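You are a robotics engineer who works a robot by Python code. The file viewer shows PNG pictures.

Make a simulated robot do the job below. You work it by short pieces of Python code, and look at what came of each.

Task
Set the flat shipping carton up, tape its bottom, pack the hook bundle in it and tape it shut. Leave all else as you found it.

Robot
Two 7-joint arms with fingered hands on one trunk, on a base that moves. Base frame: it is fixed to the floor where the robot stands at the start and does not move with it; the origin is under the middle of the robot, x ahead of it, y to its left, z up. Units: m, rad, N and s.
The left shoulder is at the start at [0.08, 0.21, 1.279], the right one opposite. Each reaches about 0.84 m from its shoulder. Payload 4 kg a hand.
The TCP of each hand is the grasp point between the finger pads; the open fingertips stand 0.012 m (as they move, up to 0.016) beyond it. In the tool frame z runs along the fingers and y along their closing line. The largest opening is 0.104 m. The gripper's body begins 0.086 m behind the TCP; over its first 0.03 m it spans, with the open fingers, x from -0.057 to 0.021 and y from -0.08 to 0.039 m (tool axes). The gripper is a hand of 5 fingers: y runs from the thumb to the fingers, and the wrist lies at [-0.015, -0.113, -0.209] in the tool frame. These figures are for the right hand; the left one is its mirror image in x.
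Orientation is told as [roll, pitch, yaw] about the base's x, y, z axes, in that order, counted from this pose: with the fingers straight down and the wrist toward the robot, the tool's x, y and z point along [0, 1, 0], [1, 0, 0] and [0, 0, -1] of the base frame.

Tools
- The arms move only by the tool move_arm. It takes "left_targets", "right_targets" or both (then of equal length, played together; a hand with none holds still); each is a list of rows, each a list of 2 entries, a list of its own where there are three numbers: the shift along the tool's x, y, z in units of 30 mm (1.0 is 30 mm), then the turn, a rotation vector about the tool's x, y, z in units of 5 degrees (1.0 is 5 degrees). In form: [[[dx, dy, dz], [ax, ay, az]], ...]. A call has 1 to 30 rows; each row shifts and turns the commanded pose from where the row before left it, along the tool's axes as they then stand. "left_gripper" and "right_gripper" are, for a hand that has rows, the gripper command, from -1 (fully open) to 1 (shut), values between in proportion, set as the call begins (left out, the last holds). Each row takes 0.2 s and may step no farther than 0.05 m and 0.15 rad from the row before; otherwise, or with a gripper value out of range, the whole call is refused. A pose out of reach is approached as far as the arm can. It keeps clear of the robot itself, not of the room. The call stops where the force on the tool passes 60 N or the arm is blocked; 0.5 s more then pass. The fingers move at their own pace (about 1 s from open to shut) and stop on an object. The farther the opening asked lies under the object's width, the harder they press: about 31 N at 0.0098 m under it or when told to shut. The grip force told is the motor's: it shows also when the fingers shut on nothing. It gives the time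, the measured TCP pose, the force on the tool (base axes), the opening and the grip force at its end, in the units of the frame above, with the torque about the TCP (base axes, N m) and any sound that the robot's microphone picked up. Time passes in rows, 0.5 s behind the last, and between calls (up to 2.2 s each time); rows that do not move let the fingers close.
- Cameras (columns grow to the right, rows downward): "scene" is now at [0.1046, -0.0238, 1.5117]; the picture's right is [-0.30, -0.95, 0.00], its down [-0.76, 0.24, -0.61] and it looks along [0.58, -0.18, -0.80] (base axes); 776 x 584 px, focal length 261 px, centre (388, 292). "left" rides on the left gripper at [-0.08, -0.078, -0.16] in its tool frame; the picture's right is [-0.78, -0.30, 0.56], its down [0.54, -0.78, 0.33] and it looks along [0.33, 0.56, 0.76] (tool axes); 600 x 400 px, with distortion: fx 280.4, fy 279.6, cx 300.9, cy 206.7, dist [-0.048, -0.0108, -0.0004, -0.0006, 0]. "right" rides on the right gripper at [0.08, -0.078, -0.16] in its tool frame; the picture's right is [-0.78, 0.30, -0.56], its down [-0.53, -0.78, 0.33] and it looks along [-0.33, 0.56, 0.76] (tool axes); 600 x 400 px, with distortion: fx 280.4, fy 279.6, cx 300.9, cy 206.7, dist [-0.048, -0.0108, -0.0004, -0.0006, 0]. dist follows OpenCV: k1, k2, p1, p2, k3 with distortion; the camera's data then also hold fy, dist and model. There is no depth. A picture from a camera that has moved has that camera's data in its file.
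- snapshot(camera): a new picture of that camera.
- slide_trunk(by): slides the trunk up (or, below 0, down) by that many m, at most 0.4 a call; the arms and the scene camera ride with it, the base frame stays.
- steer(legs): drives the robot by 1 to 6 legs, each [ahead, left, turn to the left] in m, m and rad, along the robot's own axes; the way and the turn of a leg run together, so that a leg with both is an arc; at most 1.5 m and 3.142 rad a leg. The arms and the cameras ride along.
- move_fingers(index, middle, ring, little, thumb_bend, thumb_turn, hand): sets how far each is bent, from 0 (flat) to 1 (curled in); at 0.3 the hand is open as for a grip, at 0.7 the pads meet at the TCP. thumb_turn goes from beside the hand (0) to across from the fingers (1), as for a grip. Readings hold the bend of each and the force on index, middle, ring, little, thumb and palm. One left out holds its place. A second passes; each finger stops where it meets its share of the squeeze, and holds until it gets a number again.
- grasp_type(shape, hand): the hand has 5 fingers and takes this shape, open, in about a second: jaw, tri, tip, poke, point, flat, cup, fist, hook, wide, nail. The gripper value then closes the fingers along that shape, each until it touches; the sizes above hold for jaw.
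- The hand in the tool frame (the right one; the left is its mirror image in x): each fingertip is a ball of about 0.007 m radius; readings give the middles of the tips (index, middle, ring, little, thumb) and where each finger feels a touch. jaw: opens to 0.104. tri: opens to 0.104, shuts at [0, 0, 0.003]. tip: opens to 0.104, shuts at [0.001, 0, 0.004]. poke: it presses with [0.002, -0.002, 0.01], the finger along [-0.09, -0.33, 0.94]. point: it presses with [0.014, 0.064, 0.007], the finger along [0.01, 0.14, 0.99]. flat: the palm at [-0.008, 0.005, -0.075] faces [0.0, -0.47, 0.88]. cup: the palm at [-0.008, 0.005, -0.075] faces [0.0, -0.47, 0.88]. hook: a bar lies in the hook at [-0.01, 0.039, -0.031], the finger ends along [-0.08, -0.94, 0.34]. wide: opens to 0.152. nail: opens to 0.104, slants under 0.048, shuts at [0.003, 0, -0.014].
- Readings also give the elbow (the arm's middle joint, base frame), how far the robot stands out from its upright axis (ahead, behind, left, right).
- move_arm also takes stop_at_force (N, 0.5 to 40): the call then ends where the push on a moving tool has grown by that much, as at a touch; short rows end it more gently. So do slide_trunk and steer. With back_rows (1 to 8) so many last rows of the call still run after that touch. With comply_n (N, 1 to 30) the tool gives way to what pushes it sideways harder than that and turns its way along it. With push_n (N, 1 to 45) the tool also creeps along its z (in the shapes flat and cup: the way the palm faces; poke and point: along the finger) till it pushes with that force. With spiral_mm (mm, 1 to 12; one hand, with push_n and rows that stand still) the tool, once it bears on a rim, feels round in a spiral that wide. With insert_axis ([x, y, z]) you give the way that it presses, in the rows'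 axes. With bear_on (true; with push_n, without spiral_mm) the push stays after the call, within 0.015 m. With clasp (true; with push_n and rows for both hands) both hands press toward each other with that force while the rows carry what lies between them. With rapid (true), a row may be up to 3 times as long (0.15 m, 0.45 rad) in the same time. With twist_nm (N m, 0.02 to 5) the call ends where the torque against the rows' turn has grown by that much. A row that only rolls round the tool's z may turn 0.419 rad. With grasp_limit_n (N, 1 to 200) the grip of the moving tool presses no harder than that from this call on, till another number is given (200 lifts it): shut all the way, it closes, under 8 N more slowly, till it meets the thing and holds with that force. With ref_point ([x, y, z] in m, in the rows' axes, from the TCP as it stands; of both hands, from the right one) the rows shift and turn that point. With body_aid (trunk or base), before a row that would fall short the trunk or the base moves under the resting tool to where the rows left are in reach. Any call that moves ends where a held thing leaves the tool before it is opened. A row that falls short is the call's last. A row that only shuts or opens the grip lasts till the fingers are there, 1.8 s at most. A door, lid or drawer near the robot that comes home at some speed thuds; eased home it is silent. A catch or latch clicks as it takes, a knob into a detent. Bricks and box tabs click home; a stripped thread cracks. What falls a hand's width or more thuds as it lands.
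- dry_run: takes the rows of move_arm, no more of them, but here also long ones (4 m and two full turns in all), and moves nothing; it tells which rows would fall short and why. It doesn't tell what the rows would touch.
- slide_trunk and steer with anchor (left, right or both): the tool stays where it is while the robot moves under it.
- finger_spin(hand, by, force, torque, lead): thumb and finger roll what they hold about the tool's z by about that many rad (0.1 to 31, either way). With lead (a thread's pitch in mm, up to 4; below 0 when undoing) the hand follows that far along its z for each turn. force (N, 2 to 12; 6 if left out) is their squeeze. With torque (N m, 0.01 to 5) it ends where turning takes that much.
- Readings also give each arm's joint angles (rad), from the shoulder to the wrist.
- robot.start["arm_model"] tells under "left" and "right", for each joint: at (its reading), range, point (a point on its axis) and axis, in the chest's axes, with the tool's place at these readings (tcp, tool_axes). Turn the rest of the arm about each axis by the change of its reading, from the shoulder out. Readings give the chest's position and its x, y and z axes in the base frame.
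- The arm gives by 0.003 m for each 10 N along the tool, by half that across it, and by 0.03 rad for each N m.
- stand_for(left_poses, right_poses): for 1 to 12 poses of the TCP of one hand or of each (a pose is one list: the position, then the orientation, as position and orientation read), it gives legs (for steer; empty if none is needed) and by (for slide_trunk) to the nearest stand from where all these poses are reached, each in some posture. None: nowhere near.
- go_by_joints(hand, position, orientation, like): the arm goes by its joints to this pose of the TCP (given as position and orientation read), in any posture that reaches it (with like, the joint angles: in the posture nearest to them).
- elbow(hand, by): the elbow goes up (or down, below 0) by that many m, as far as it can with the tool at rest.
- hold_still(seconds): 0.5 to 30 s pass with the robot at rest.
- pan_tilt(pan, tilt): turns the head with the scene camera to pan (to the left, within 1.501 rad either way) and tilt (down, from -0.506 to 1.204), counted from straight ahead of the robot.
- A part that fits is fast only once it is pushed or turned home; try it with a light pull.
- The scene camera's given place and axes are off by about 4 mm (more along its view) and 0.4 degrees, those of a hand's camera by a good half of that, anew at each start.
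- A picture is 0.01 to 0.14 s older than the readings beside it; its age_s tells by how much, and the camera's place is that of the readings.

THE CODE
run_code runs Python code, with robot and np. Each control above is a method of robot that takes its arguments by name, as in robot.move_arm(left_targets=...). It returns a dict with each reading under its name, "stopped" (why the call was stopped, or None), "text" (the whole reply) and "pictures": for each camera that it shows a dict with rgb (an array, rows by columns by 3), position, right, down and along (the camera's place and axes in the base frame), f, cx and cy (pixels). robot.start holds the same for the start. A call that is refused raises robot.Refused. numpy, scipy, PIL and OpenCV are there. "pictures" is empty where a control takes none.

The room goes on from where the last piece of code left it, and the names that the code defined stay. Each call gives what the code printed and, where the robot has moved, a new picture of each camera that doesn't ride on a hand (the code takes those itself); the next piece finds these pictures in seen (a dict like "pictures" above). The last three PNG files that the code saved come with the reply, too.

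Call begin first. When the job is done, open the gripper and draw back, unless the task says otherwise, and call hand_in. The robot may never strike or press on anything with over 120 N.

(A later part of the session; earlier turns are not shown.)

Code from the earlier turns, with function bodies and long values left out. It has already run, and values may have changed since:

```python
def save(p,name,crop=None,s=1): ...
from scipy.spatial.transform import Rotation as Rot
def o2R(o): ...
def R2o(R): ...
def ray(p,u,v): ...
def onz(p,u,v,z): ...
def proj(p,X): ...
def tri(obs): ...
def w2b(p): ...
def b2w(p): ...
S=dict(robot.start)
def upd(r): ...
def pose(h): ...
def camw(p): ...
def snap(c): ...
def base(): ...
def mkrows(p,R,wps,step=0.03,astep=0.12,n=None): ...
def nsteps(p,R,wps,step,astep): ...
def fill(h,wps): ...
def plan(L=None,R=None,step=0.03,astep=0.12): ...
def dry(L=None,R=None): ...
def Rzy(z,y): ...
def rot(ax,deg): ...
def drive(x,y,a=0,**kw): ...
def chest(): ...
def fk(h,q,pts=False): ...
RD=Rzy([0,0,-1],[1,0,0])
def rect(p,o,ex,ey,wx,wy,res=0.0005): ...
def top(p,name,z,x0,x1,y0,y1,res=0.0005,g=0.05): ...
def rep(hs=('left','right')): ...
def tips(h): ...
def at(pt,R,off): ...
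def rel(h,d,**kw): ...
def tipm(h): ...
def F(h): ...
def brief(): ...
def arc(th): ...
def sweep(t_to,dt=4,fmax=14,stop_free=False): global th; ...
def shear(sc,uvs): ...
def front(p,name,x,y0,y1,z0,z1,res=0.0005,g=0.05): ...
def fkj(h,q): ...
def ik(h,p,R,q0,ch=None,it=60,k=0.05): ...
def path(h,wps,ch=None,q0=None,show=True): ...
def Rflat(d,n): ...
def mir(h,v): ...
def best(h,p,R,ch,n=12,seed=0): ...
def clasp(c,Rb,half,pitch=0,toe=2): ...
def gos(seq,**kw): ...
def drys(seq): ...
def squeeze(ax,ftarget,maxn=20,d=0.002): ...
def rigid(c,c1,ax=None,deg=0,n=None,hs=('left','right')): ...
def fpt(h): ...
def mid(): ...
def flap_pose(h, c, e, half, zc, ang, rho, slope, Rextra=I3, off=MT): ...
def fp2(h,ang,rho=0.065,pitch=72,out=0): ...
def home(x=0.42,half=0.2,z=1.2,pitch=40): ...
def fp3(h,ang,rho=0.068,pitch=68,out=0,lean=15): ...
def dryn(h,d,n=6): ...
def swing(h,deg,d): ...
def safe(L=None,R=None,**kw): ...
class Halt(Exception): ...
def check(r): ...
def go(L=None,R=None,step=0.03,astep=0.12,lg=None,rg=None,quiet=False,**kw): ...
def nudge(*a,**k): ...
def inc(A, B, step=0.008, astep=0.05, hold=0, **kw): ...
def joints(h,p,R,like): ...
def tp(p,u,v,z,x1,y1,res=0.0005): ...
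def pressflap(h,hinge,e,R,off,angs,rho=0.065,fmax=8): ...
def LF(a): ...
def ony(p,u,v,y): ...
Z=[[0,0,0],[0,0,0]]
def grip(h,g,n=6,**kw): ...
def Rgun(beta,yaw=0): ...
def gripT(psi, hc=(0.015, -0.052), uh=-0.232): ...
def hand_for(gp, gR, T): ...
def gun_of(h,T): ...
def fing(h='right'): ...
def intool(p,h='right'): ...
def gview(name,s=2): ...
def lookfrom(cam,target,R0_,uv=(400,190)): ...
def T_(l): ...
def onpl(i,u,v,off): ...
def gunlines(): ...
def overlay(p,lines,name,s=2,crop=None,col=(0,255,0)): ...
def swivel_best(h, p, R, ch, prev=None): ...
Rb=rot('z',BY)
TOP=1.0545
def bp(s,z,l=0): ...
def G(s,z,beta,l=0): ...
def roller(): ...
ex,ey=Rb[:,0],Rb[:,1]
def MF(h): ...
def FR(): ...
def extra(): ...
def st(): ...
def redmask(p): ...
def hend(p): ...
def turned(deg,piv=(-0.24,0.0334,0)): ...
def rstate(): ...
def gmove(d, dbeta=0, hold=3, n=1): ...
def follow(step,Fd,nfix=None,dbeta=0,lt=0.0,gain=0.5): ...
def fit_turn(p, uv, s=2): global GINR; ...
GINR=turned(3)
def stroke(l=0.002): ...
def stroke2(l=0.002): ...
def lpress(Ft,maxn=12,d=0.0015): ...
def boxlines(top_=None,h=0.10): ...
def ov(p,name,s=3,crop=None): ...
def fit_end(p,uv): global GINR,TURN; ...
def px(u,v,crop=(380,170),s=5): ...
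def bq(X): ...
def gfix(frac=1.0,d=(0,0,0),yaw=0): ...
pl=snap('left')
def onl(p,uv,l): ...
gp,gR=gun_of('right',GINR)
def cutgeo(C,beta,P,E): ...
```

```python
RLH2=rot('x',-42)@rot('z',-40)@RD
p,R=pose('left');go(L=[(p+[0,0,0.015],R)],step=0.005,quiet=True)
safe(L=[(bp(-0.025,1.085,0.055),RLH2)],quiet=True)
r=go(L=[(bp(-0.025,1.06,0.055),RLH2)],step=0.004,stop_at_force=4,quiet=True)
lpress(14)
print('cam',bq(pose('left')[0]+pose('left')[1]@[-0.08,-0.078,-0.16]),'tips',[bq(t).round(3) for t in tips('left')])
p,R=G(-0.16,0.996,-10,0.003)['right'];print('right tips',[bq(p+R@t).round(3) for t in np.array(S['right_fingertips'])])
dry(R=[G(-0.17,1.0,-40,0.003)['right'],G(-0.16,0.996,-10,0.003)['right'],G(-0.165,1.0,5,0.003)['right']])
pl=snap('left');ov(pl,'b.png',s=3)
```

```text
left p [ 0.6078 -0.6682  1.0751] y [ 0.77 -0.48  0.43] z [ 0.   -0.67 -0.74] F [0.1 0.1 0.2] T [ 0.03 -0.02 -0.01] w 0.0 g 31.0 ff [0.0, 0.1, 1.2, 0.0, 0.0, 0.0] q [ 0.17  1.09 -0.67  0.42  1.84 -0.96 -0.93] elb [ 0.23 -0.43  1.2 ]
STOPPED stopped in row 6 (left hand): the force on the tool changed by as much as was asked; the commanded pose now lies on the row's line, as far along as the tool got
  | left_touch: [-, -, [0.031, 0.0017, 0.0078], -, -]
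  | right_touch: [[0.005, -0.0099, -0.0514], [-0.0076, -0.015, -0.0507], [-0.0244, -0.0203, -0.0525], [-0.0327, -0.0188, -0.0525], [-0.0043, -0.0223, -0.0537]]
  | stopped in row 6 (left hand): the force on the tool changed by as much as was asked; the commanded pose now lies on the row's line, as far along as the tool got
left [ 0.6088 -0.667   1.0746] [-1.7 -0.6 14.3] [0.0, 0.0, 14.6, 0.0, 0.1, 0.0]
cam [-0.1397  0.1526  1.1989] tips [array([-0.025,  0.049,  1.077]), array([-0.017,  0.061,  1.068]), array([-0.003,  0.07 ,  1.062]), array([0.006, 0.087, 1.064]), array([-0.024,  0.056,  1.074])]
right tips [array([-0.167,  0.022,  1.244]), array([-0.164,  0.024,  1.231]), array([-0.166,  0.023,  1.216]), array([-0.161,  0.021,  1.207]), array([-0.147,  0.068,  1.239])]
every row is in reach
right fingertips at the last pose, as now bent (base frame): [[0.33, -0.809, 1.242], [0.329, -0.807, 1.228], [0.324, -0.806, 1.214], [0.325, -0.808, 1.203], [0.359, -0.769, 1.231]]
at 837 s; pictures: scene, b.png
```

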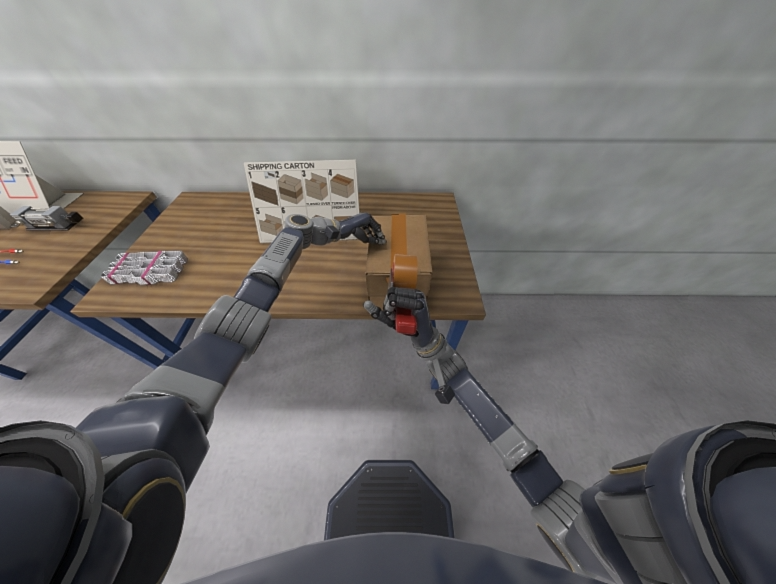

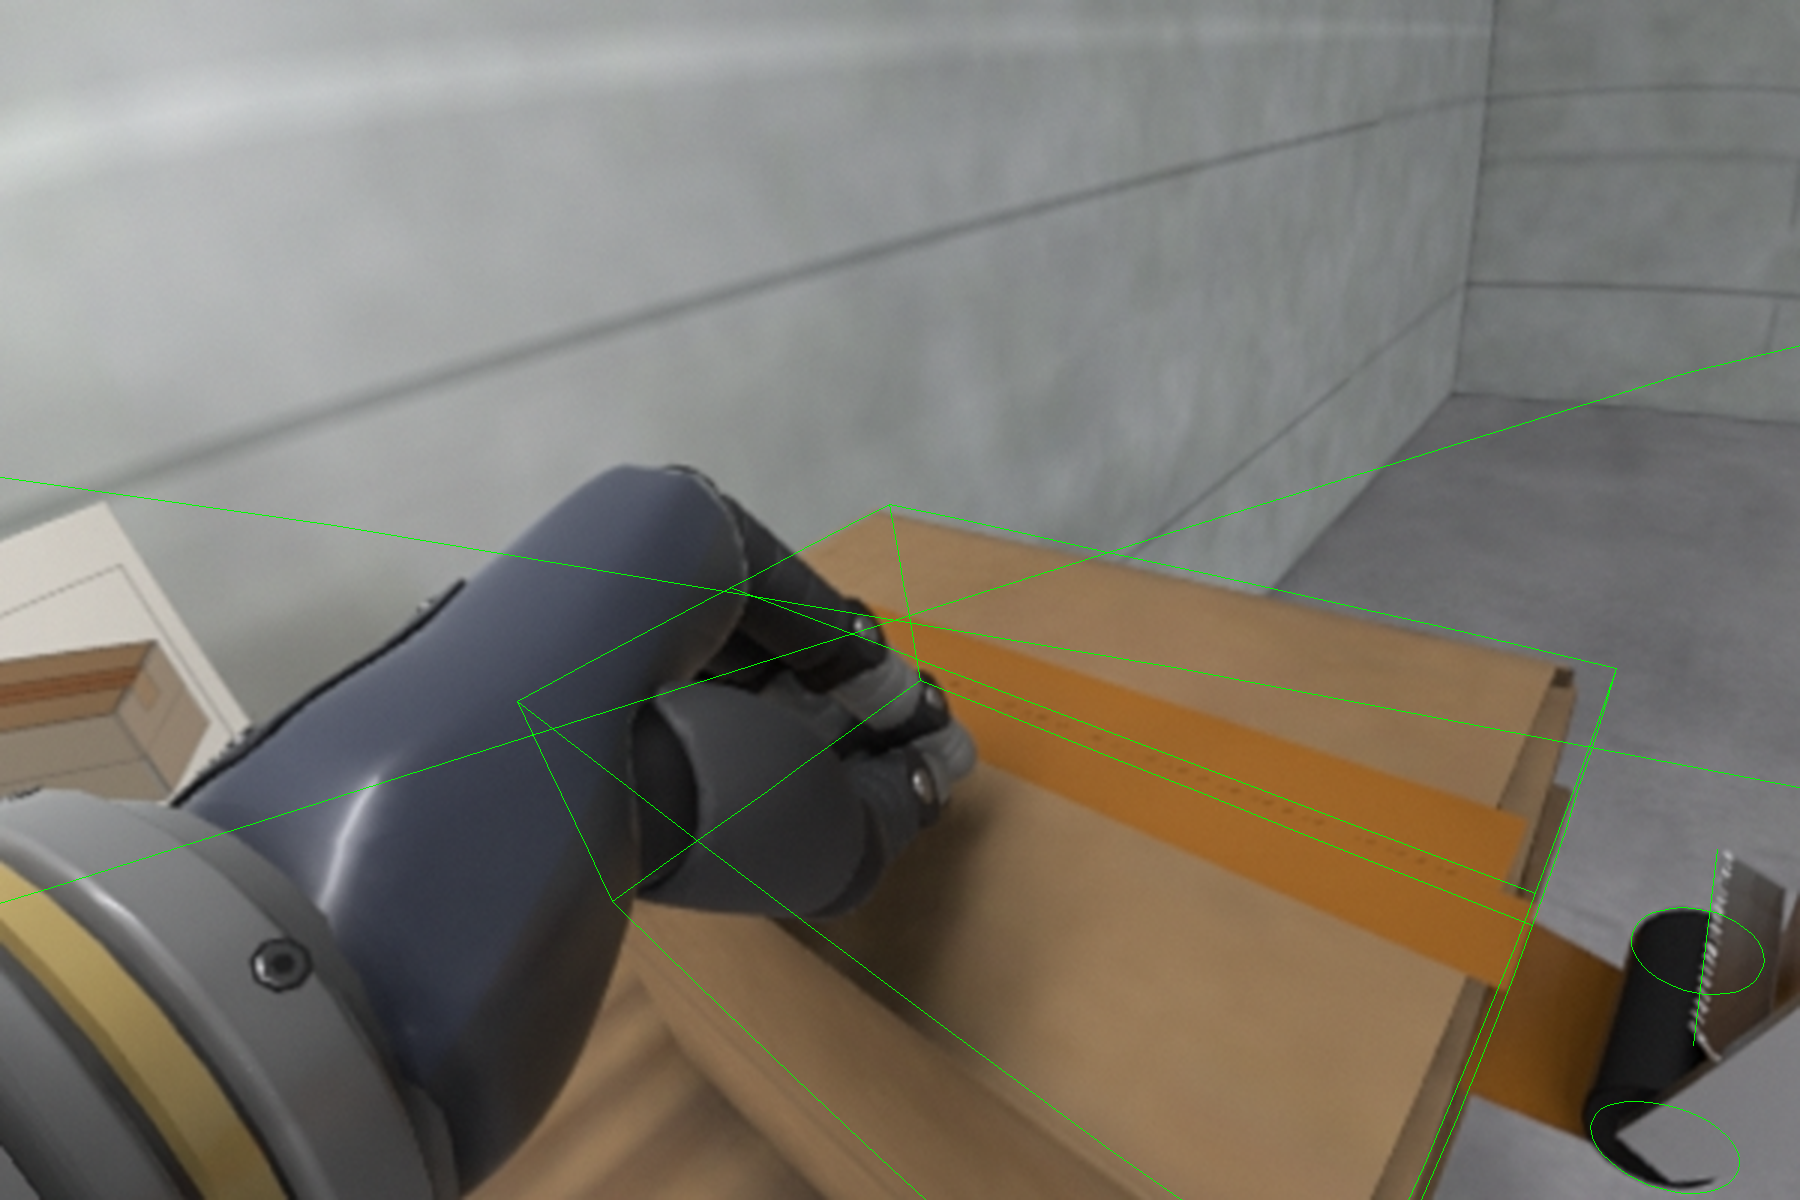

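```python
fit_end(pl,(1656/3-.5,1141/3-.5))
Pq=(-0.133,1.019);Eq=(-0.132,TOP)
def cg():
    q,b,R=rstate();g=cutgeo((q[0],q[2]),b,Pq,Eq);print('   ',{k:round(float(v),4) for k,v in g.items()})
def gto(s,z,beta,l=0.003,step=0.004,astep=2.0):
    q,b,R=rstate();d=np.array([s,l,z])-q;n=max(1,int(np.ceil(max(np.linalg.norm(d)/step,abs(beta-b)/astep))))
    k=int(np.ceil(n/24))
    for i in range(k): gmove(d/k,(beta-b)/k,n=int(np.ceil(n/k)))
    st()
gto(-0.17,1.005,-35);cg()
gto(-0.17,0.998,-15);cg()
pl=snap('left');ov(pl,'b.png',s=4,crop=(330,120,600,400))
```

```text
turn (np.float64(1.286598387819455), np.float64(-5.400000000000034)) s -0.1673 l 0.0010 z 1.0342 beta -59.7 wtilt 0.3 wyaw 2.4
s -0.1710 l 0.0047 z 1.0049 beta -34.8 wtilt -0.7 wyaw 2.5 FR [ 0.1 -0.1  0. ] FL [-2.  -0.7 14.4] 
    {'phi': 2.8138, 'pen': -0.0212, 'tail': 0.0121, 'roll': 0.0337, 'bladegap': 0.0235, 'rollergap': 0.027}
s -0.1724 l 0.0020 z 1.0005 beta -14.6 wtilt -1.3 wyaw 1.7 FR [-4.7 -0.8  7.8] FL [-0.5  0.1 13.4] 
    {'phi': 26.5995, 'pen': -0.0097, 'tail': 0.0137, 'roll': 0.0106, 'bladegap': 0.0177, 'rollergap': 0.0284}
at 844 s; pictures: scene, b.png
```

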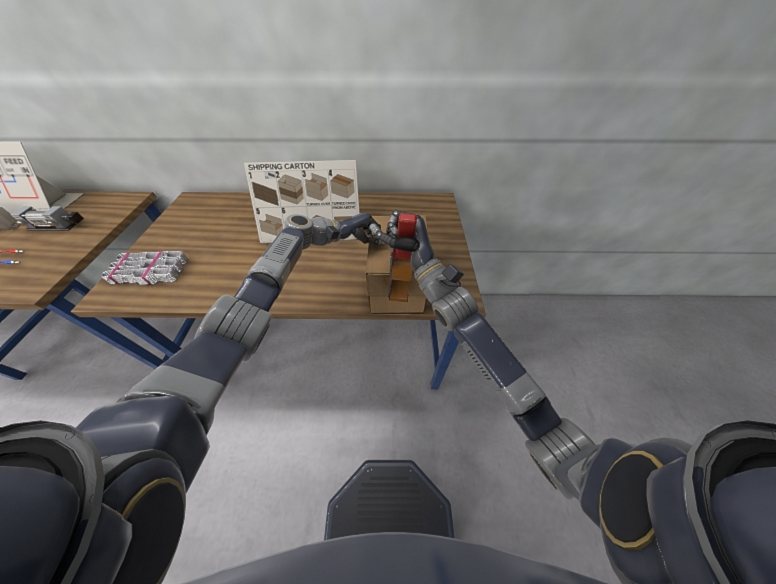

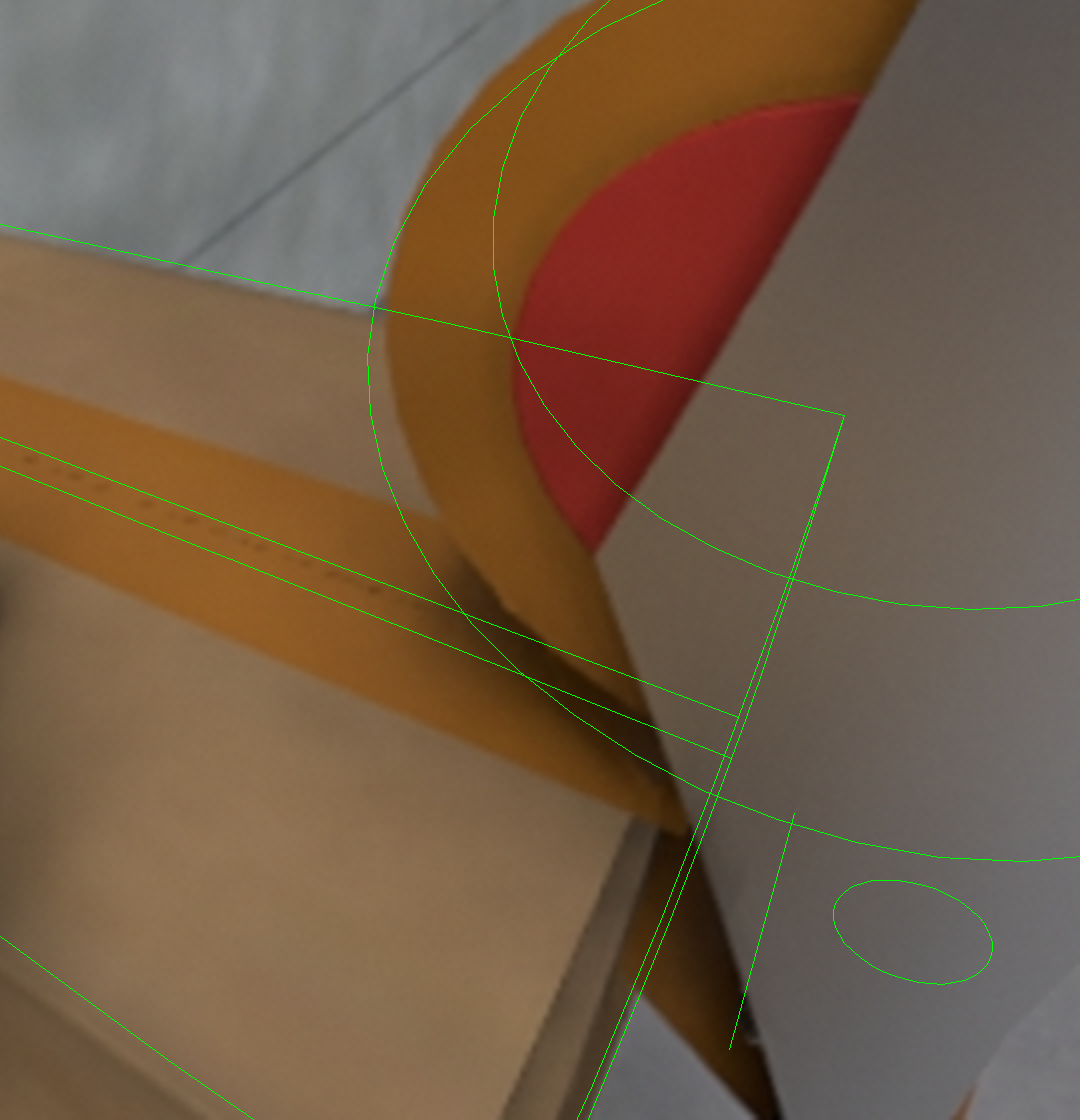

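```python
gp,gR=gun_of('right',GINR)
def ong(p,uv,w=-0.0285):
    gp,gR=gun_of('right',GINR);o,d=ray(p,*uv);o=gR.T@(o-gp);d=gR.T@d;return (o+d*(w-o[2])/d[2]).round(4)
for uv in((595,553),(690,830),(782,1118),(920,0)): print(uv,ong(pl,px(*uv,crop=(330,120),s=4)))
for uv in((387,330),(440,520),(520,620),(590,5)): print('roll',uv,ong(pl,px(*uv,crop=(330,120),s=4),-0.024))
f1=FR();T1=Rb.T@b2w(S['right_wrist_torque']);tcp=bq(pose('right')[0])
gmove([-0.004,0,0.006],n=3,hold=4);st()
f0=FR();T0=Rb.T@b2w(S['right_wrist_torque'])
df,dT=f1-f0,T1-T0;print(df,dT)
r0=np.cross(df,dT)/(df@df)+tcp
for z in(1.0545,1.02): print(r0+df*(z-r0[2])/df[2])
save(snap('left'),'a.png',s=3)
```

```text
(595, 553) [-0.0815  0.0776 -0.0285]
(690, 830) [-0.0489  0.0508 -0.0285]
(782, 1118) [-0.0082  0.0162 -0.0285]
(920, 0) [-0.1501  0.0783 -0.0285]
roll (387, 330) [-0.0948  0.1105 -0.024 ]
roll (440, 520) [-0.071   0.0948 -0.024 ]
roll (520, 620) [-0.0623  0.0804 -0.024 ]
roll (590, 5) [-0.1401  0.1036 -0.024 ]
s -0.1720 l 0.0028 z 1.0043 beta -15.3 wtilt -1.6 wyaw 1.9 FR [ 0.3 -0.2  0.1] FL [-2.3 -0.4 14.7] 
[-5.057  -0.6195  7.73  ] [-0.3014  0.6103 -0.19  ]
[-0.1214  0.03    1.0545]
[-0.0988  0.0328  1.02  ]
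at 845 s; pictures: scene, a.png
```

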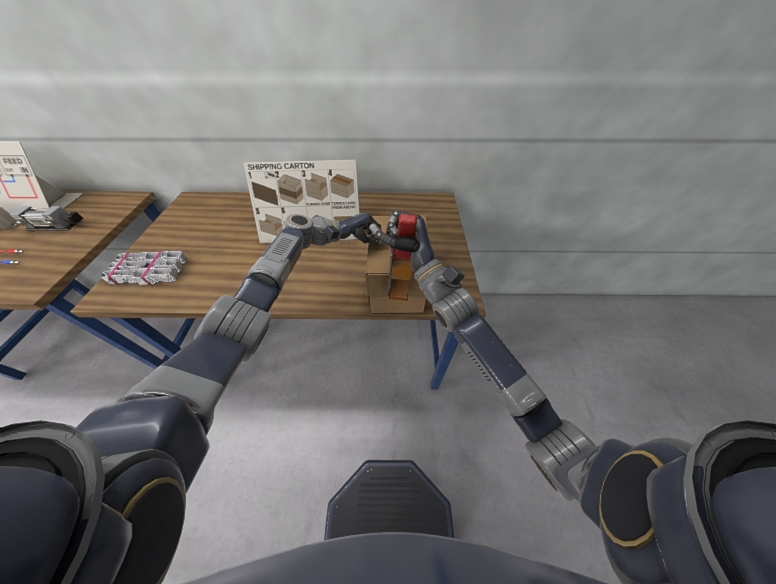

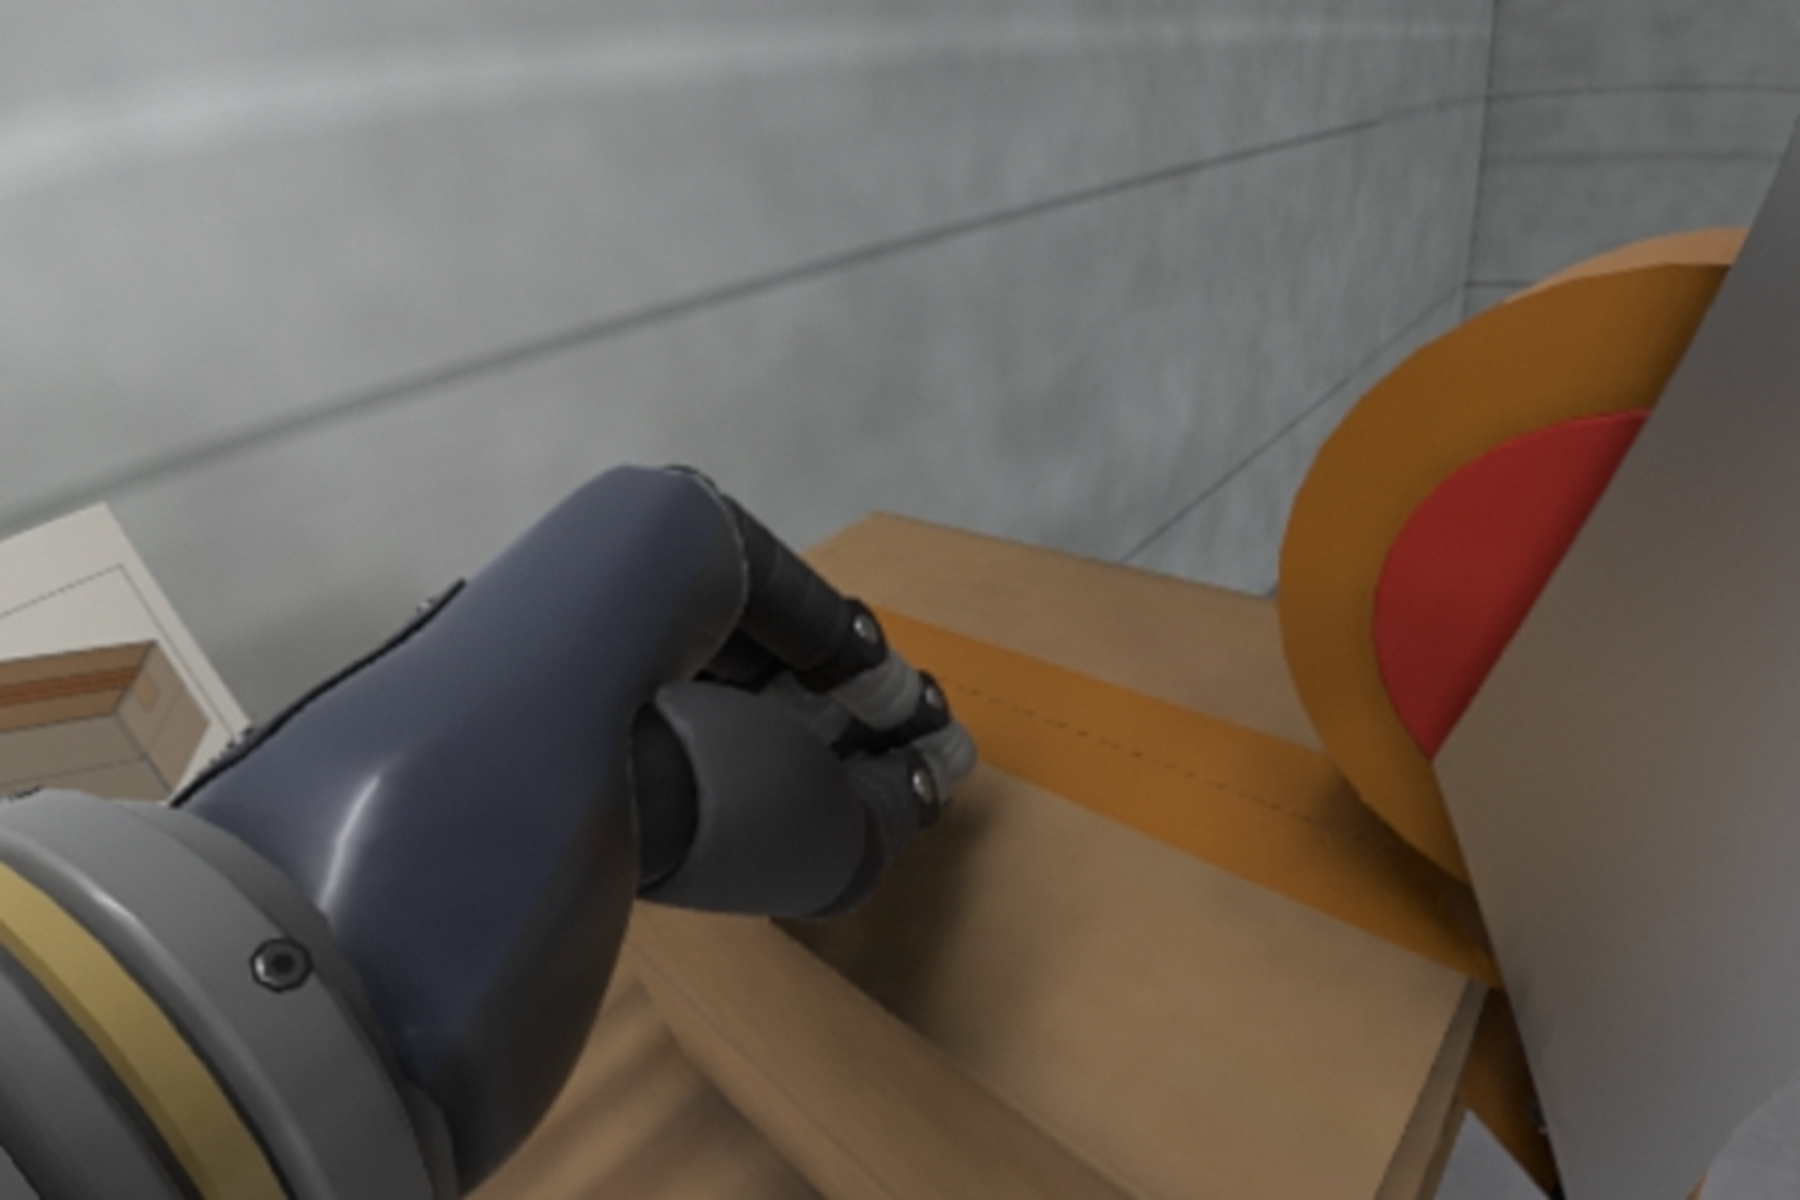

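```python
def cutgeo(C,beta,P,E):
    b=np.radians(beta);u=np.array([-np.sin(b),-np.cos(b)]);v=np.array([np.cos(b),-np.sin(b)])
    C=np.array(C);P=np.array(P);E=np.array(E);B=C-0.0105*u+0.0262*v;Rc=C-0.108*u+0.0604*v
    d=P-C;L=np.linalg.norm(d);g=np.arctan2(d[1],d[0])+np.arcsin(min(1,0.012/L))
    t=np.array([np.cos(g),np.sin(g)]);n=np.array([-t[1],t[0]])
    dx=E[0]-Rc[0];dz=Rc[1]-E[1]
    clr=(dx if dz<0 else (dz if dx<0 else np.hypot(dx,dz)))-0.053
    e=E+[-0.002,-0.002]-C;plate=0.642*(e@u)+0.767*(e@v)-0.0072
    return dict(phi=np.degrees(g)+beta,pen=-(B-P)@n,tail=(P-B)@t,roll=clr,plate=plate,bladegap=E[0]-B[0],rollergap=E[0]-C[0]-0.012)
cg()
for zp in(1.019,1.035,1.045):
  P=(-0.133,zp);E=(-0.133,TOP)
  for beta in(-45,-40,-35,-30,-20,-10,0,10):
    bs=None
    for x in np.arange(-0.19,-0.145,0.001):
        for z in np.arange(0.96,1.04,0.002):
            g=cutgeo((x,z),beta,P,E)
            if min(g['roll'],g['bladegap'],g['plate'],g['rollergap'])>0.001 and g['tail']>0.002 and (bs is None or g['phi']>bs[0]['phi']): bs=(g,x,z)
    if bs: print(zp,beta,round(bs[1],3),round(bs[2],3),{k:round(float(v),4) for k,v in bs[0].items()})
```

```text
{'phi': 22.0322, 'pen': -0.0119, 'tail': 0.0117, 'roll': 0.0177, 'plate': 0.0073, 'bladegap': 0.0175, 'rollergap': 0.028}
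1.019 -45 -0.147 0.962 {'phi': 42.9978, 'pen': -0.0018, 'tail': 0.0311, 'roll': 0.0016, 'plate': 0.0128, 'bladegap': 0.0029, 'rollergap': 0.002}
1.019 -40 -0.148 0.972 {'phi': 46.377, 'pen': -0.0003, 'tail': 0.0222, 'roll': 0.0016, 'plate': 0.0059, 'bladegap': 0.0017, 'rollergap': 0.003}
1.019 -35 -0.15 0.978 {'phi': 48.1653, 'pen': 0.0005, 'tail': 0.0174, 'roll': 0.0021, 'plate': 0.0013, 'bladegap': 0.0016, 'rollergap': 0.005}
1.019 -30 -0.156 0.982 {'phi': 44.1225, 'pen': -0.0013, 'tail': 0.0158, 'roll': 0.0039, 'plate': 0.0013, 'bladegap': 0.0056, 'rollergap': 0.011}
1.019 -20 -0.169 0.984 {'phi': 38.0205, 'pen': -0.0041, 'tail': 0.0216, 'roll': 0.0011, 'plate': 0.0014, 'bladegap': 0.015, 'rollergap': 0.024}
1.019 -10 -0.18 0.992 {'phi': 32.6666, 'pen': -0.0067, 'tail': 0.0251, 'roll': 0.0017, 'plate': 0.0016, 'bladegap': 0.023, 'rollergap': 0.035}
1.019 0 -0.188 1.002 {'phi': 29.2075, 'pen': -0.0084, 'tail': 0.0283, 'roll': 0.0025, 'plate': 0.001, 'bladegap': 0.0288, 'rollergap': 0.043}
1.019 10 -0.189 1.018 {'phi': 23.3947, 'pen': -0.0112, 'tail': 0.0265, 'roll': 0.0064, 'plate': 0.0012, 'bladegap': 0.0284, 'rollergap': 0.044}
1.035 -45 -0.147 0.962 {'phi': 43.4342, 'pen': -0.0016, 'tail': 0.0471, 'roll': 0.0016, 'plate': 0.0128, 'bladegap': 0.0029, 'rollergap': 0.002}
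1.035 -40 -0.148 0.972 {'phi': 47.2859, 'pen': 0.0001, 'tail': 0.0382, 'roll': 0.0016, 'plate': 0.0059, 'bladegap': 0.0017, 'rollergap': 0.003}
1.035 -35 -0.15 0.978 {'phi': 50.032, 'pen': 0.0013, 'tail': 0.0334, 'roll': 0.0021, 'plate': 0.0013, 'bladegap': 0.0016, 'rollergap': 0.005}
1.035 -30 -0.155 0.986 {'phi': 48.7305, 'pen': 0.0008, 'tail': 0.0272, 'roll': 0.0071, 'plate': 0.001, 'bladegap': 0.0046, 'rollergap': 0.01}
1.035 -20 -0.168 0.986 {'phi': 45.9573, 'pen': -0.0005, 'tail': 0.0332, 'roll': 0.0028, 'plate': 0.0012, 'bladegap': 0.014, 'rollergap': 0.023}
1.035 -10 -0.177 0.996 {'phi': 43.3291, 'pen': -0.0017, 'tail': 0.0313, 'roll': 0.0054, 'plate': 0.001, 'bladegap': 0.02, 'rollergap': 0.032}
1.035 0 -0.188 1.002 {'phi': 41.7467, 'pen': -0.0024, 'tail': 0.0365, 'roll': 0.0025, 'plate': 0.001, 'bladegap': 0.0288, 'rollergap': 0.043}
1.035 10 -0.189 1.018 {'phi': 38.719, 'pen': -0.0038, 'tail': 0.0303, 'roll': 0.0064, 'plate': 0.0012, 'bladegap': 0.0284, 'rollergap': 0.044}
1.045 -45 -0.147 0.962 {'phi': 43.622, 'pen': -0.0015, 'tail': 0.0571, 'roll': 0.0016, 'plate': 0.0128, 'bladegap': 0.0029, 'rollergap': 0.002}
1.045 -40 -0.148 0.972 {'phi': 47.6546, 'pen': 0.0003, 'tail': 0.0481, 'roll': 0.0016, 'plate': 0.0059, 'bladegap': 0.0017, 'rollergap': 0.003}
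1.045 -35 -0.15 0.978 {'phi': 50.7601, 'pen': 0.0017, 'tail': 0.0434, 'roll': 0.0021, 'plate': 0.0013, 'bladegap': 0.0016, 'rollergap': 0.005}
1.045 -30 -0.155 0.986 {'phi': 50.5366, 'pen': 0.0016, 'tail': 0.0371, 'roll': 0.0071, 'plate': 0.001, 'bladegap': 0.0046, 'rollergap': 0.01}
1.045 -20 -0.168 0.986 {'phi': 49.3971, 'pen': 0.0011, 'tail': 0.0425, 'roll': 0.0028, 'plate': 0.0012, 'bladegap': 0.014, 'rollergap': 0.023}
1.045 -10 -0.177 0.996 {'phi': 48.5763, 'pen': 0.0007, 'tail': 0.0395, 'roll': 0.0054, 'plate': 0.001, 'bladegap': 0.02, 'rollergap': 0.032}
1.045 0 -0.188 1.002 {'phi': 47.9164, 'pen': 0.0004, 'tail': 0.0434, 'roll': 0.0025, 'plate': 0.001, 'bladegap': 0.0288, 'rollergap': 0.043}
1.045 10 -0.189 1.018 {'phi': 46.8699, 'pen': -0.0001, 'tail': 0.0354, 'roll': 0.0064, 'plate': 0.0012, 'bladegap': 0.0284, 'rollergap': 0.044}
at 845 s; pictures: none, as the robot has not moved
```

```python
gto(-0.168,0.995,-30);cg()
gfix(1,yaw=2.5)
gto(-0.162,0.980,-36);cg()
for i in range(10):
    gmove([0.0015,0,0],hold=3);st();cg()
    if np.linalg.norm(FR())>2 or extra(): break
pl=snap('left');ov(pl,'b.png',s=4,crop=(330,120,600,400));save(pl,'a.png',crop=(420,260,600,400),s=6)
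```

```text
s -0.1703 l 0.0013 z 0.9935 beta -29.8 wtilt -0.8 wyaw 2.4 FR [-0.  -0.4 -0.3] FL [-1.8 -0.9 14.4] 
    {'phi': 19.9499, 'pen': -0.0129, 'tail': 0.0153, 'roll': 0.0212, 'plate': 0.0182, 'bladegap': 0.0208, 'rollergap': 0.0263}
s -0.1698 l 0.0030 z 0.9932 beta -29.9 wtilt -0.4 wyaw 2.6 FR [-0.1 -0.2  0. ] FL [-2.1 -0.7 14.4] 
s -0.1610 l 0.0046 z 0.9809 beta -36.1 wtilt -0.1 wyaw 2.7 FR [ 0.  -0.2 -0.2] FL [-1.9 -0.6 14.2] 
    {'phi': 32.3451, 'pen': -0.0069, 'tail': 0.018, 'roll': 0.0129, 'plate': 0.0149, 'bladegap': 0.014, 'rollergap': 0.017}
s -0.1602 l 0.0035 z 0.9805 beta -36.0 wtilt -0.1 wyaw 2.6 FR [ 0.2 -0.1 -0.2] FL [-2.  -0.7 14.4] 
    {'phi': 33.4105, 'pen': -0.0063, 'tail': 0.0179, 'roll': 0.0121, 'plate': 0.0141, 'bladegap': 0.0132, 'rollergap': 0.0162}
s -0.1583 l 0.0037 z 0.9824 beta -36.0 wtilt -0.1 wyaw 2.6 FR [ 0.2 -0.1  0. ] FL [-1.7 -0.5 14.5] 
    {'phi': 34.938, 'pen': -0.0056, 'tail': 0.0153, 'roll': 0.0123, 'plate': 0.0123, 'bladegap': 0.0113, 'rollergap': 0.0143}
s -0.1580 l 0.0040 z 0.9817 beta -36.0 wtilt -0.0 wyaw 2.5 FR [-1.9  0.1  1.8] FL [-1.8 -0.2 13.7] 
    {'phi': 35.6381, 'pen': -0.0053, 'tail': 0.0158, 'roll': 0.0115, 'plate': 0.0119, 'bladegap': 0.011, 'rollergap': 0.014}
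at 853 s; pictures: scene, b.png, a.png
```

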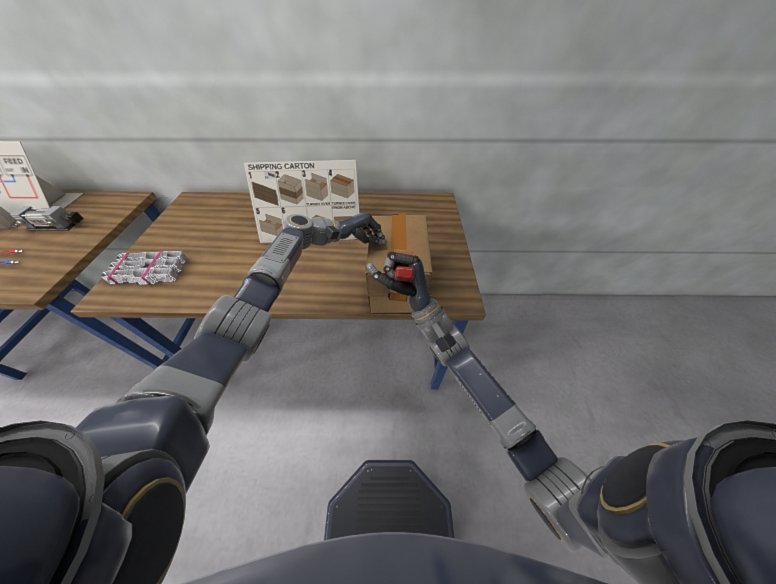

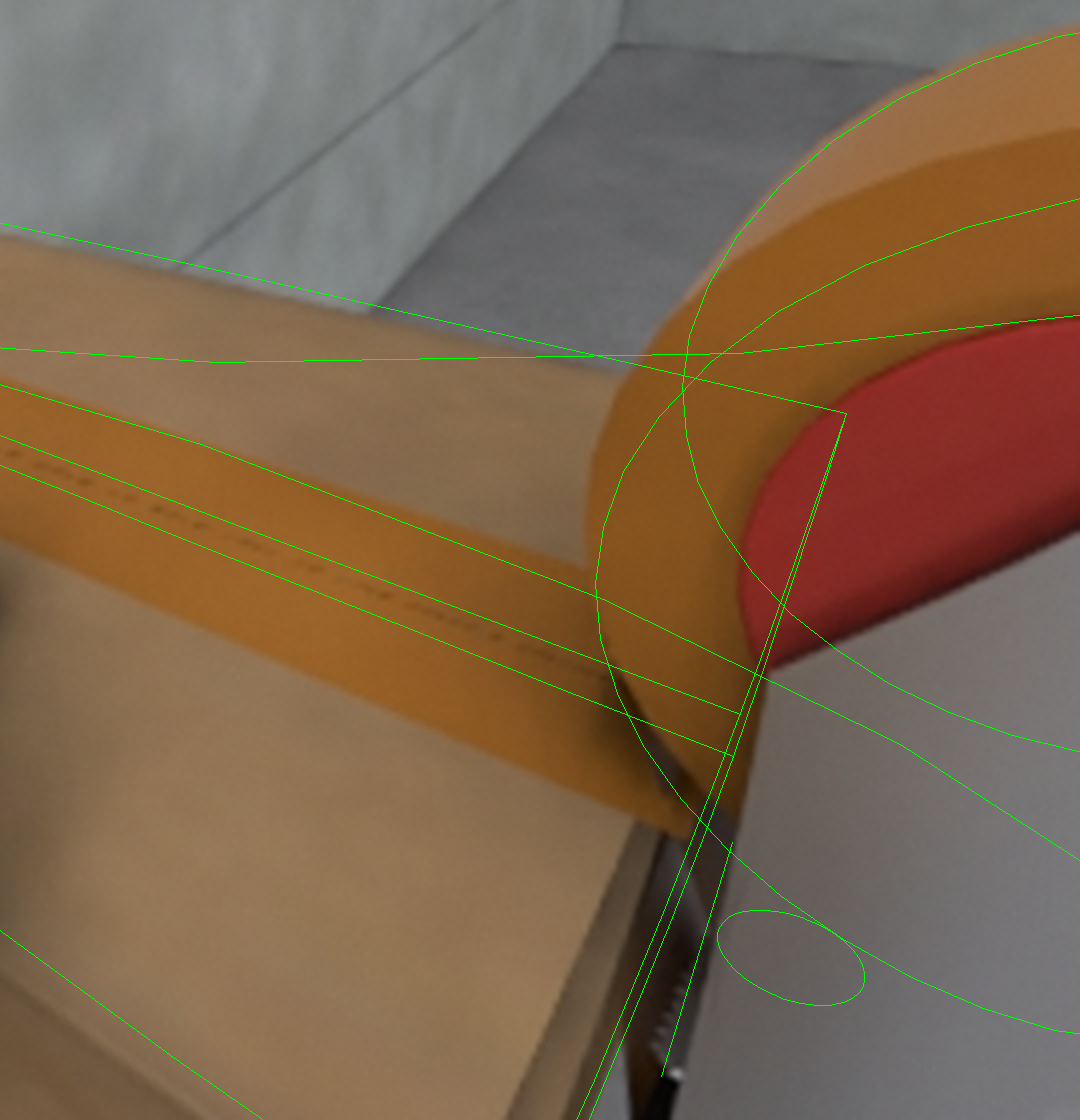

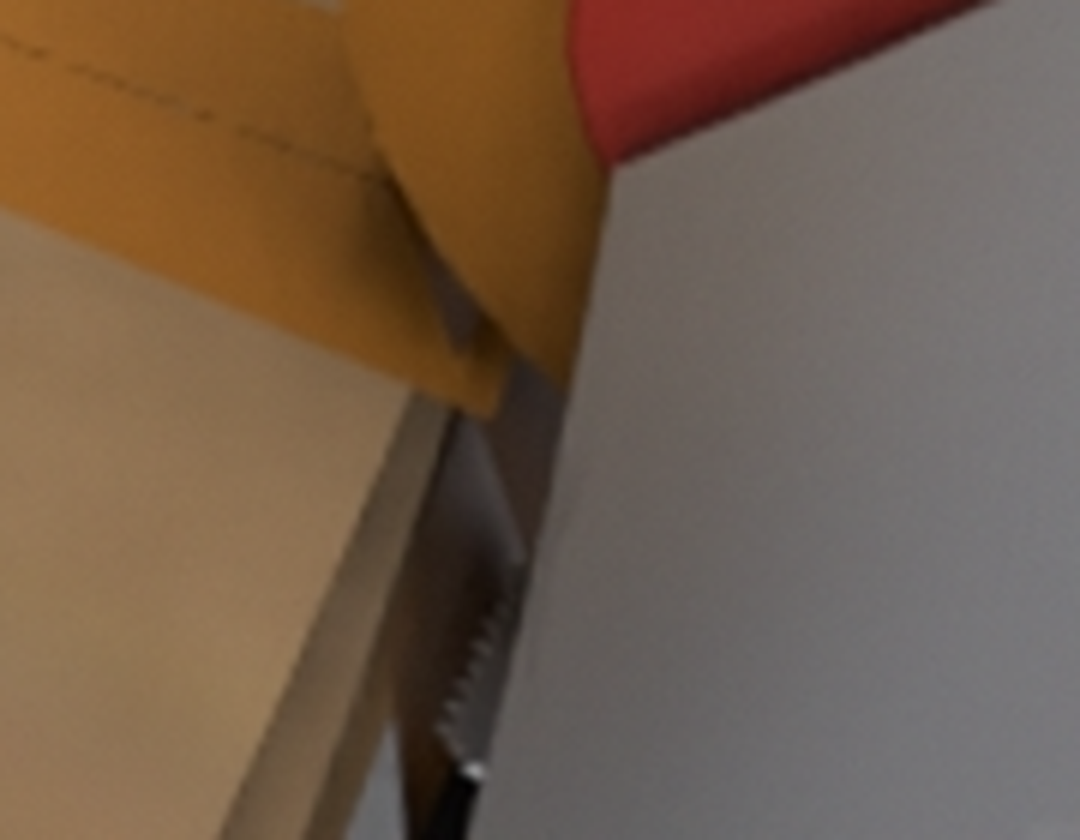

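```python
gto(-0.157,0.996,-39);cg()
for i in range(10):
    gmove([0.0015,0,0],hold=3);st();cg()
    if np.linalg.norm(FR())>2 or extra(): break
pl=snap('left');ov(pl,'b.png',s=4,crop=(330,120,600,400));save(pl,'a.png',crop=(420,260,600,400),s=6)
```

```text
s -0.1559 l 0.0024 z 0.9954 beta -39.0 wtilt 0.3 wyaw 2.6 FR [-0.1 -0.1  0.1] FL [-1.9 -0.8 14.9] 
    {'phi': 28.2688, 'pen': -0.0088, 'tail': 0.0026, 'roll': 0.0242, 'plate': 0.0138, 'bladegap': 0.0102, 'rollergap': 0.0119}
s -0.1547 l 0.0002 z 0.9953 beta -38.9 wtilt 0.3 wyaw 2.6 FR [-0.  -0.  -0.1] FL [-2.1 -0.2 14.3] 
    {'phi': 30.487, 'pen': -0.0078, 'tail': 0.0019, 'roll': 0.0234, 'plate': 0.0125, 'bladegap': 0.0089, 'rollergap': 0.0107}
s -0.1524 l 0.0011 z 0.9971 beta -38.9 wtilt 0.3 wyaw 2.6 FR [-0.1 -0.3  0.3] FL [-2.  -0.2 14.4] 
    {'phi': 33.807, 'pen': -0.0061, 'tail': -0.0009, 'roll': 0.0236, 'plate': 0.0102, 'bladegap': 0.0066, 'rollergap': 0.0084}
s -0.1518 l 0.0020 z 0.9969 beta -38.9 wtilt 0.3 wyaw 2.6 FR [ 0.2  0.3 -0.1] FL [-1.5 -0.4 14.4] 
    {'phi': 35.06, 'pen': -0.0055, 'tail': -0.001, 'roll': 0.0232, 'plate': 0.0097, 'bladegap': 0.006, 'rollergap': 0.0078}
s -0.1507 l 0.0016 z 0.9961 beta -38.9 wtilt 0.3 wyaw 2.6 FR [-0.3  0.3 -0.1] FL [-1.9 -0.5 14.4] 
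    {'phi': 37.9256, 'pen': -0.0042, 'tail': -0.0008, 'roll': 0.0219, 'plate': 0.0085, 'bladegap': 0.0049, 'rollergap': 0.0067}
s -0.1492 l 0.0008 z 0.9953 beta -38.9 wtilt 0.4 wyaw 2.5 FR [-0.2 -0.2  0.2] FL [-1.6 -0.4 14.4] 
    {'phi': 41.537, 'pen': -0.0025, 'tail': -0.0005, 'roll': 0.0203, 'plate': 0.0069, 'bladegap': 0.0034, 'rollergap': 0.0052}
s -0.1497 l 0.0003 z 0.9944 beta -38.7 wtilt 0.4 wyaw 2.4 FR [-1.2 -0.1  0.7] FL [-1.3 -0.2 14.2] 
    {'phi': 40.9553, 'pen': -0.0028, 'tail': 0.0005, 'roll': 0.0197, 'plate': 0.0072, 'bladegap': 0.0038, 'rollergap': 0.0057}
s -0.1494 l 0.0017 z 0.9944 beta -38.4 wtilt 0.4 wyaw 2.4 FR [-1.8 -0.   0.7] FL [-1.5 -0.4 14.4] ['heard: snap']
    {'phi': 41.7675, 'pen': -0.0024, 'tail': 0.0005, 'roll': 0.0193, 'plate': 0.0067, 'bladegap': 0.0034, 'rollergap': 0.0054}
at 861 s; pictures: scene, b.png, a.png
```

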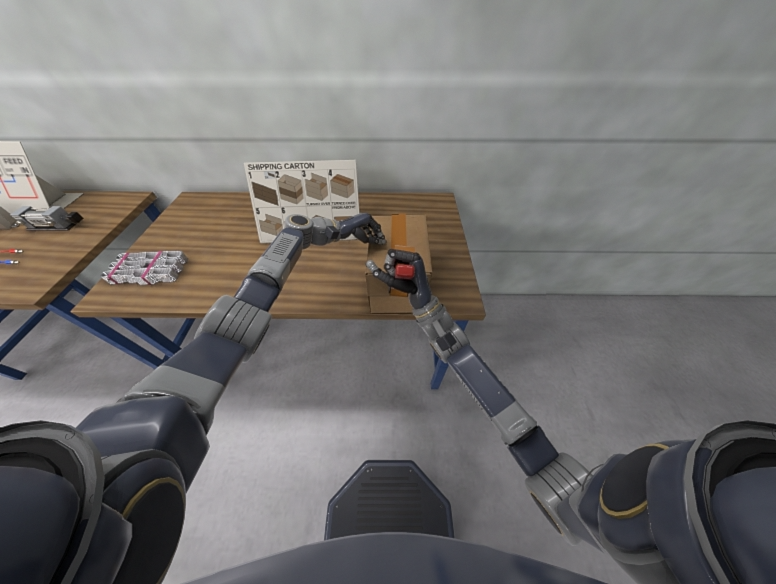

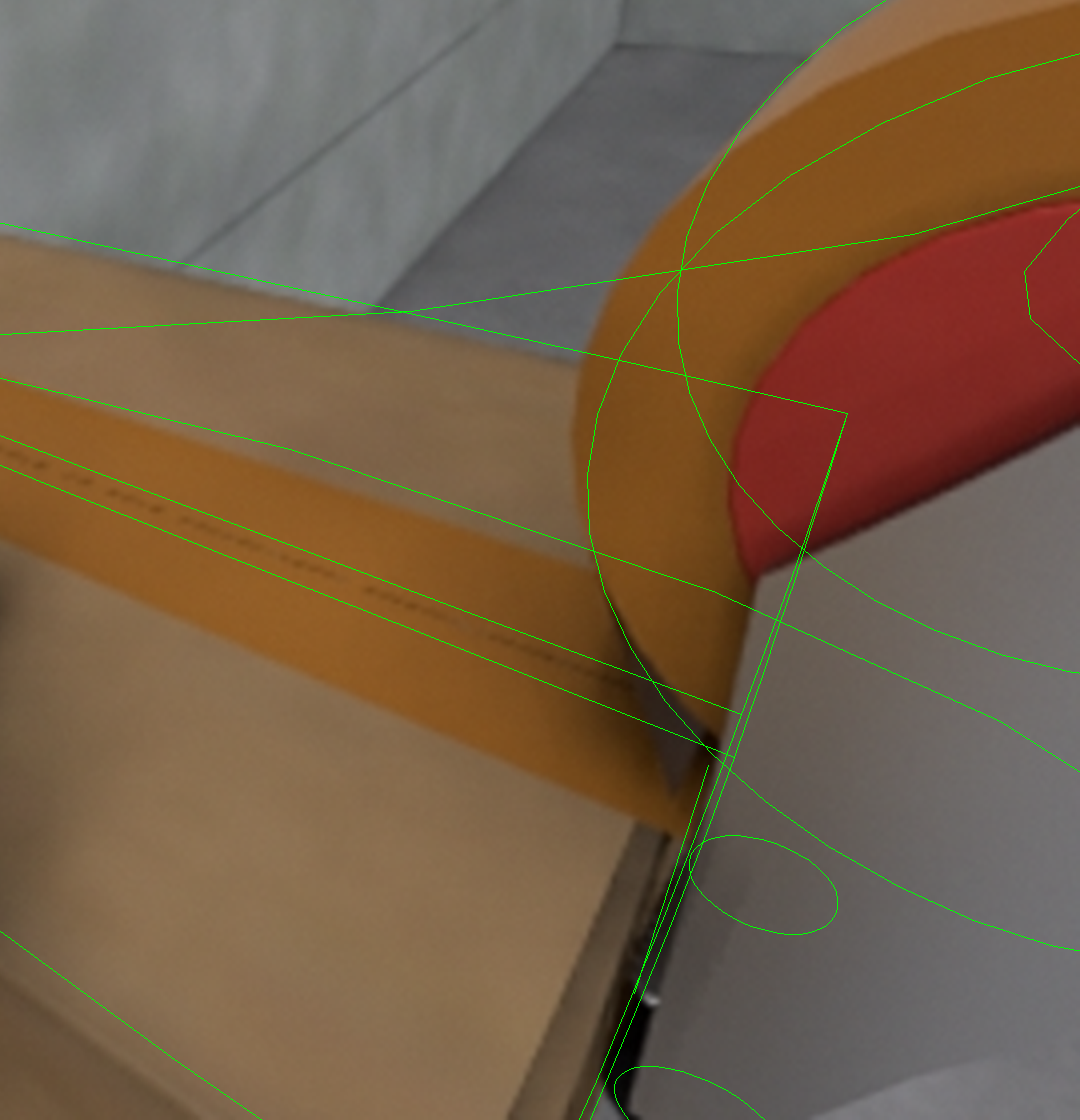

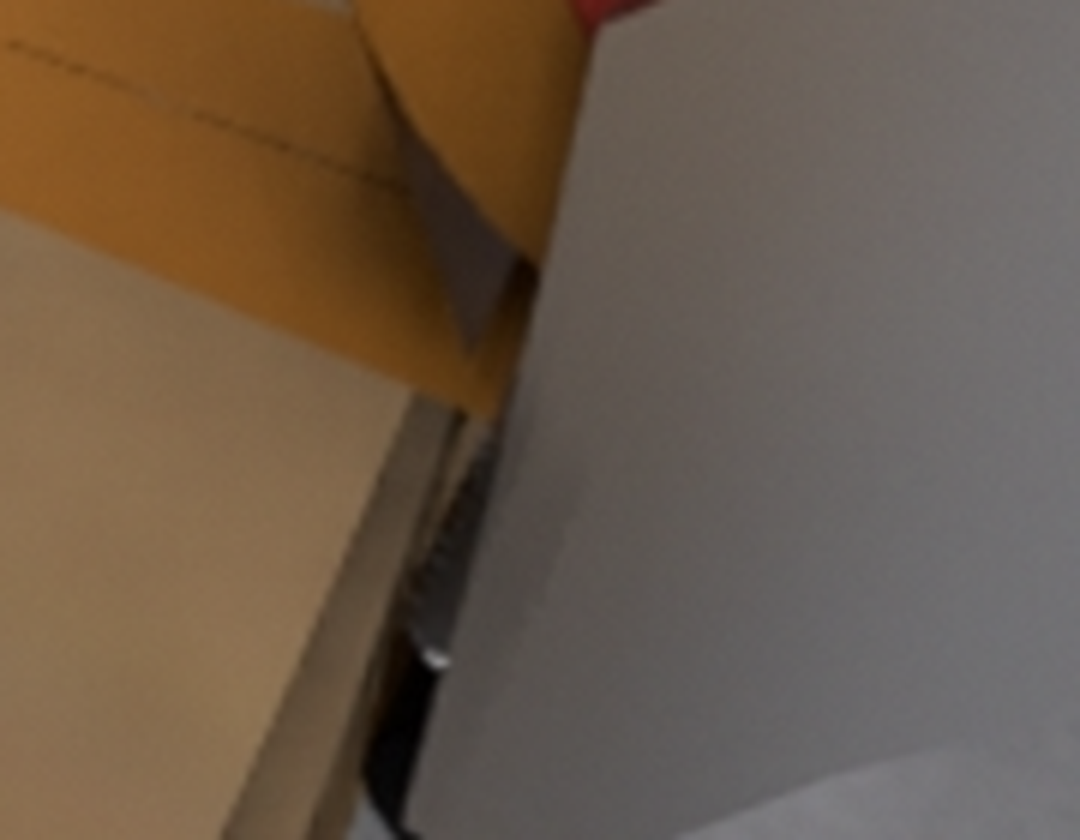

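```python
gmove([-0.012,0,0],n=4);st()
gmove([-0.03,0,0],n=6);st()
pl=snap('left');save(pl,'a.png',crop=(420,260,600,400),s=6)
gmove([-0.03,-0.08,0.02],n=8);st()
save(snap('scene'),'b.png',crop=(330,200,470,340),s=8)
```

```text
s -0.1567 l 0.0031 z 0.9973 beta -39.1 wtilt 0.4 wyaw 2.7 FR [ 0.1 -0.2  0. ] FL [-2.1  0.  14.4] 
s -0.1876 l 0.0009 z 0.9963 beta -38.9 wtilt 0.3 wyaw 2.5 FR [-0.1 -0.4  0.1] FL [-1.7 -0.4 14.5] 
s -0.2194 l -0.0783 z 1.0158 beta -38.9 wtilt 0.2 wyaw 2.6 FR [-0.  -0.2 -0.4] FL [-1.2  0.2 14.1]
at 867 s; pictures: scene, a.png, b.png
```

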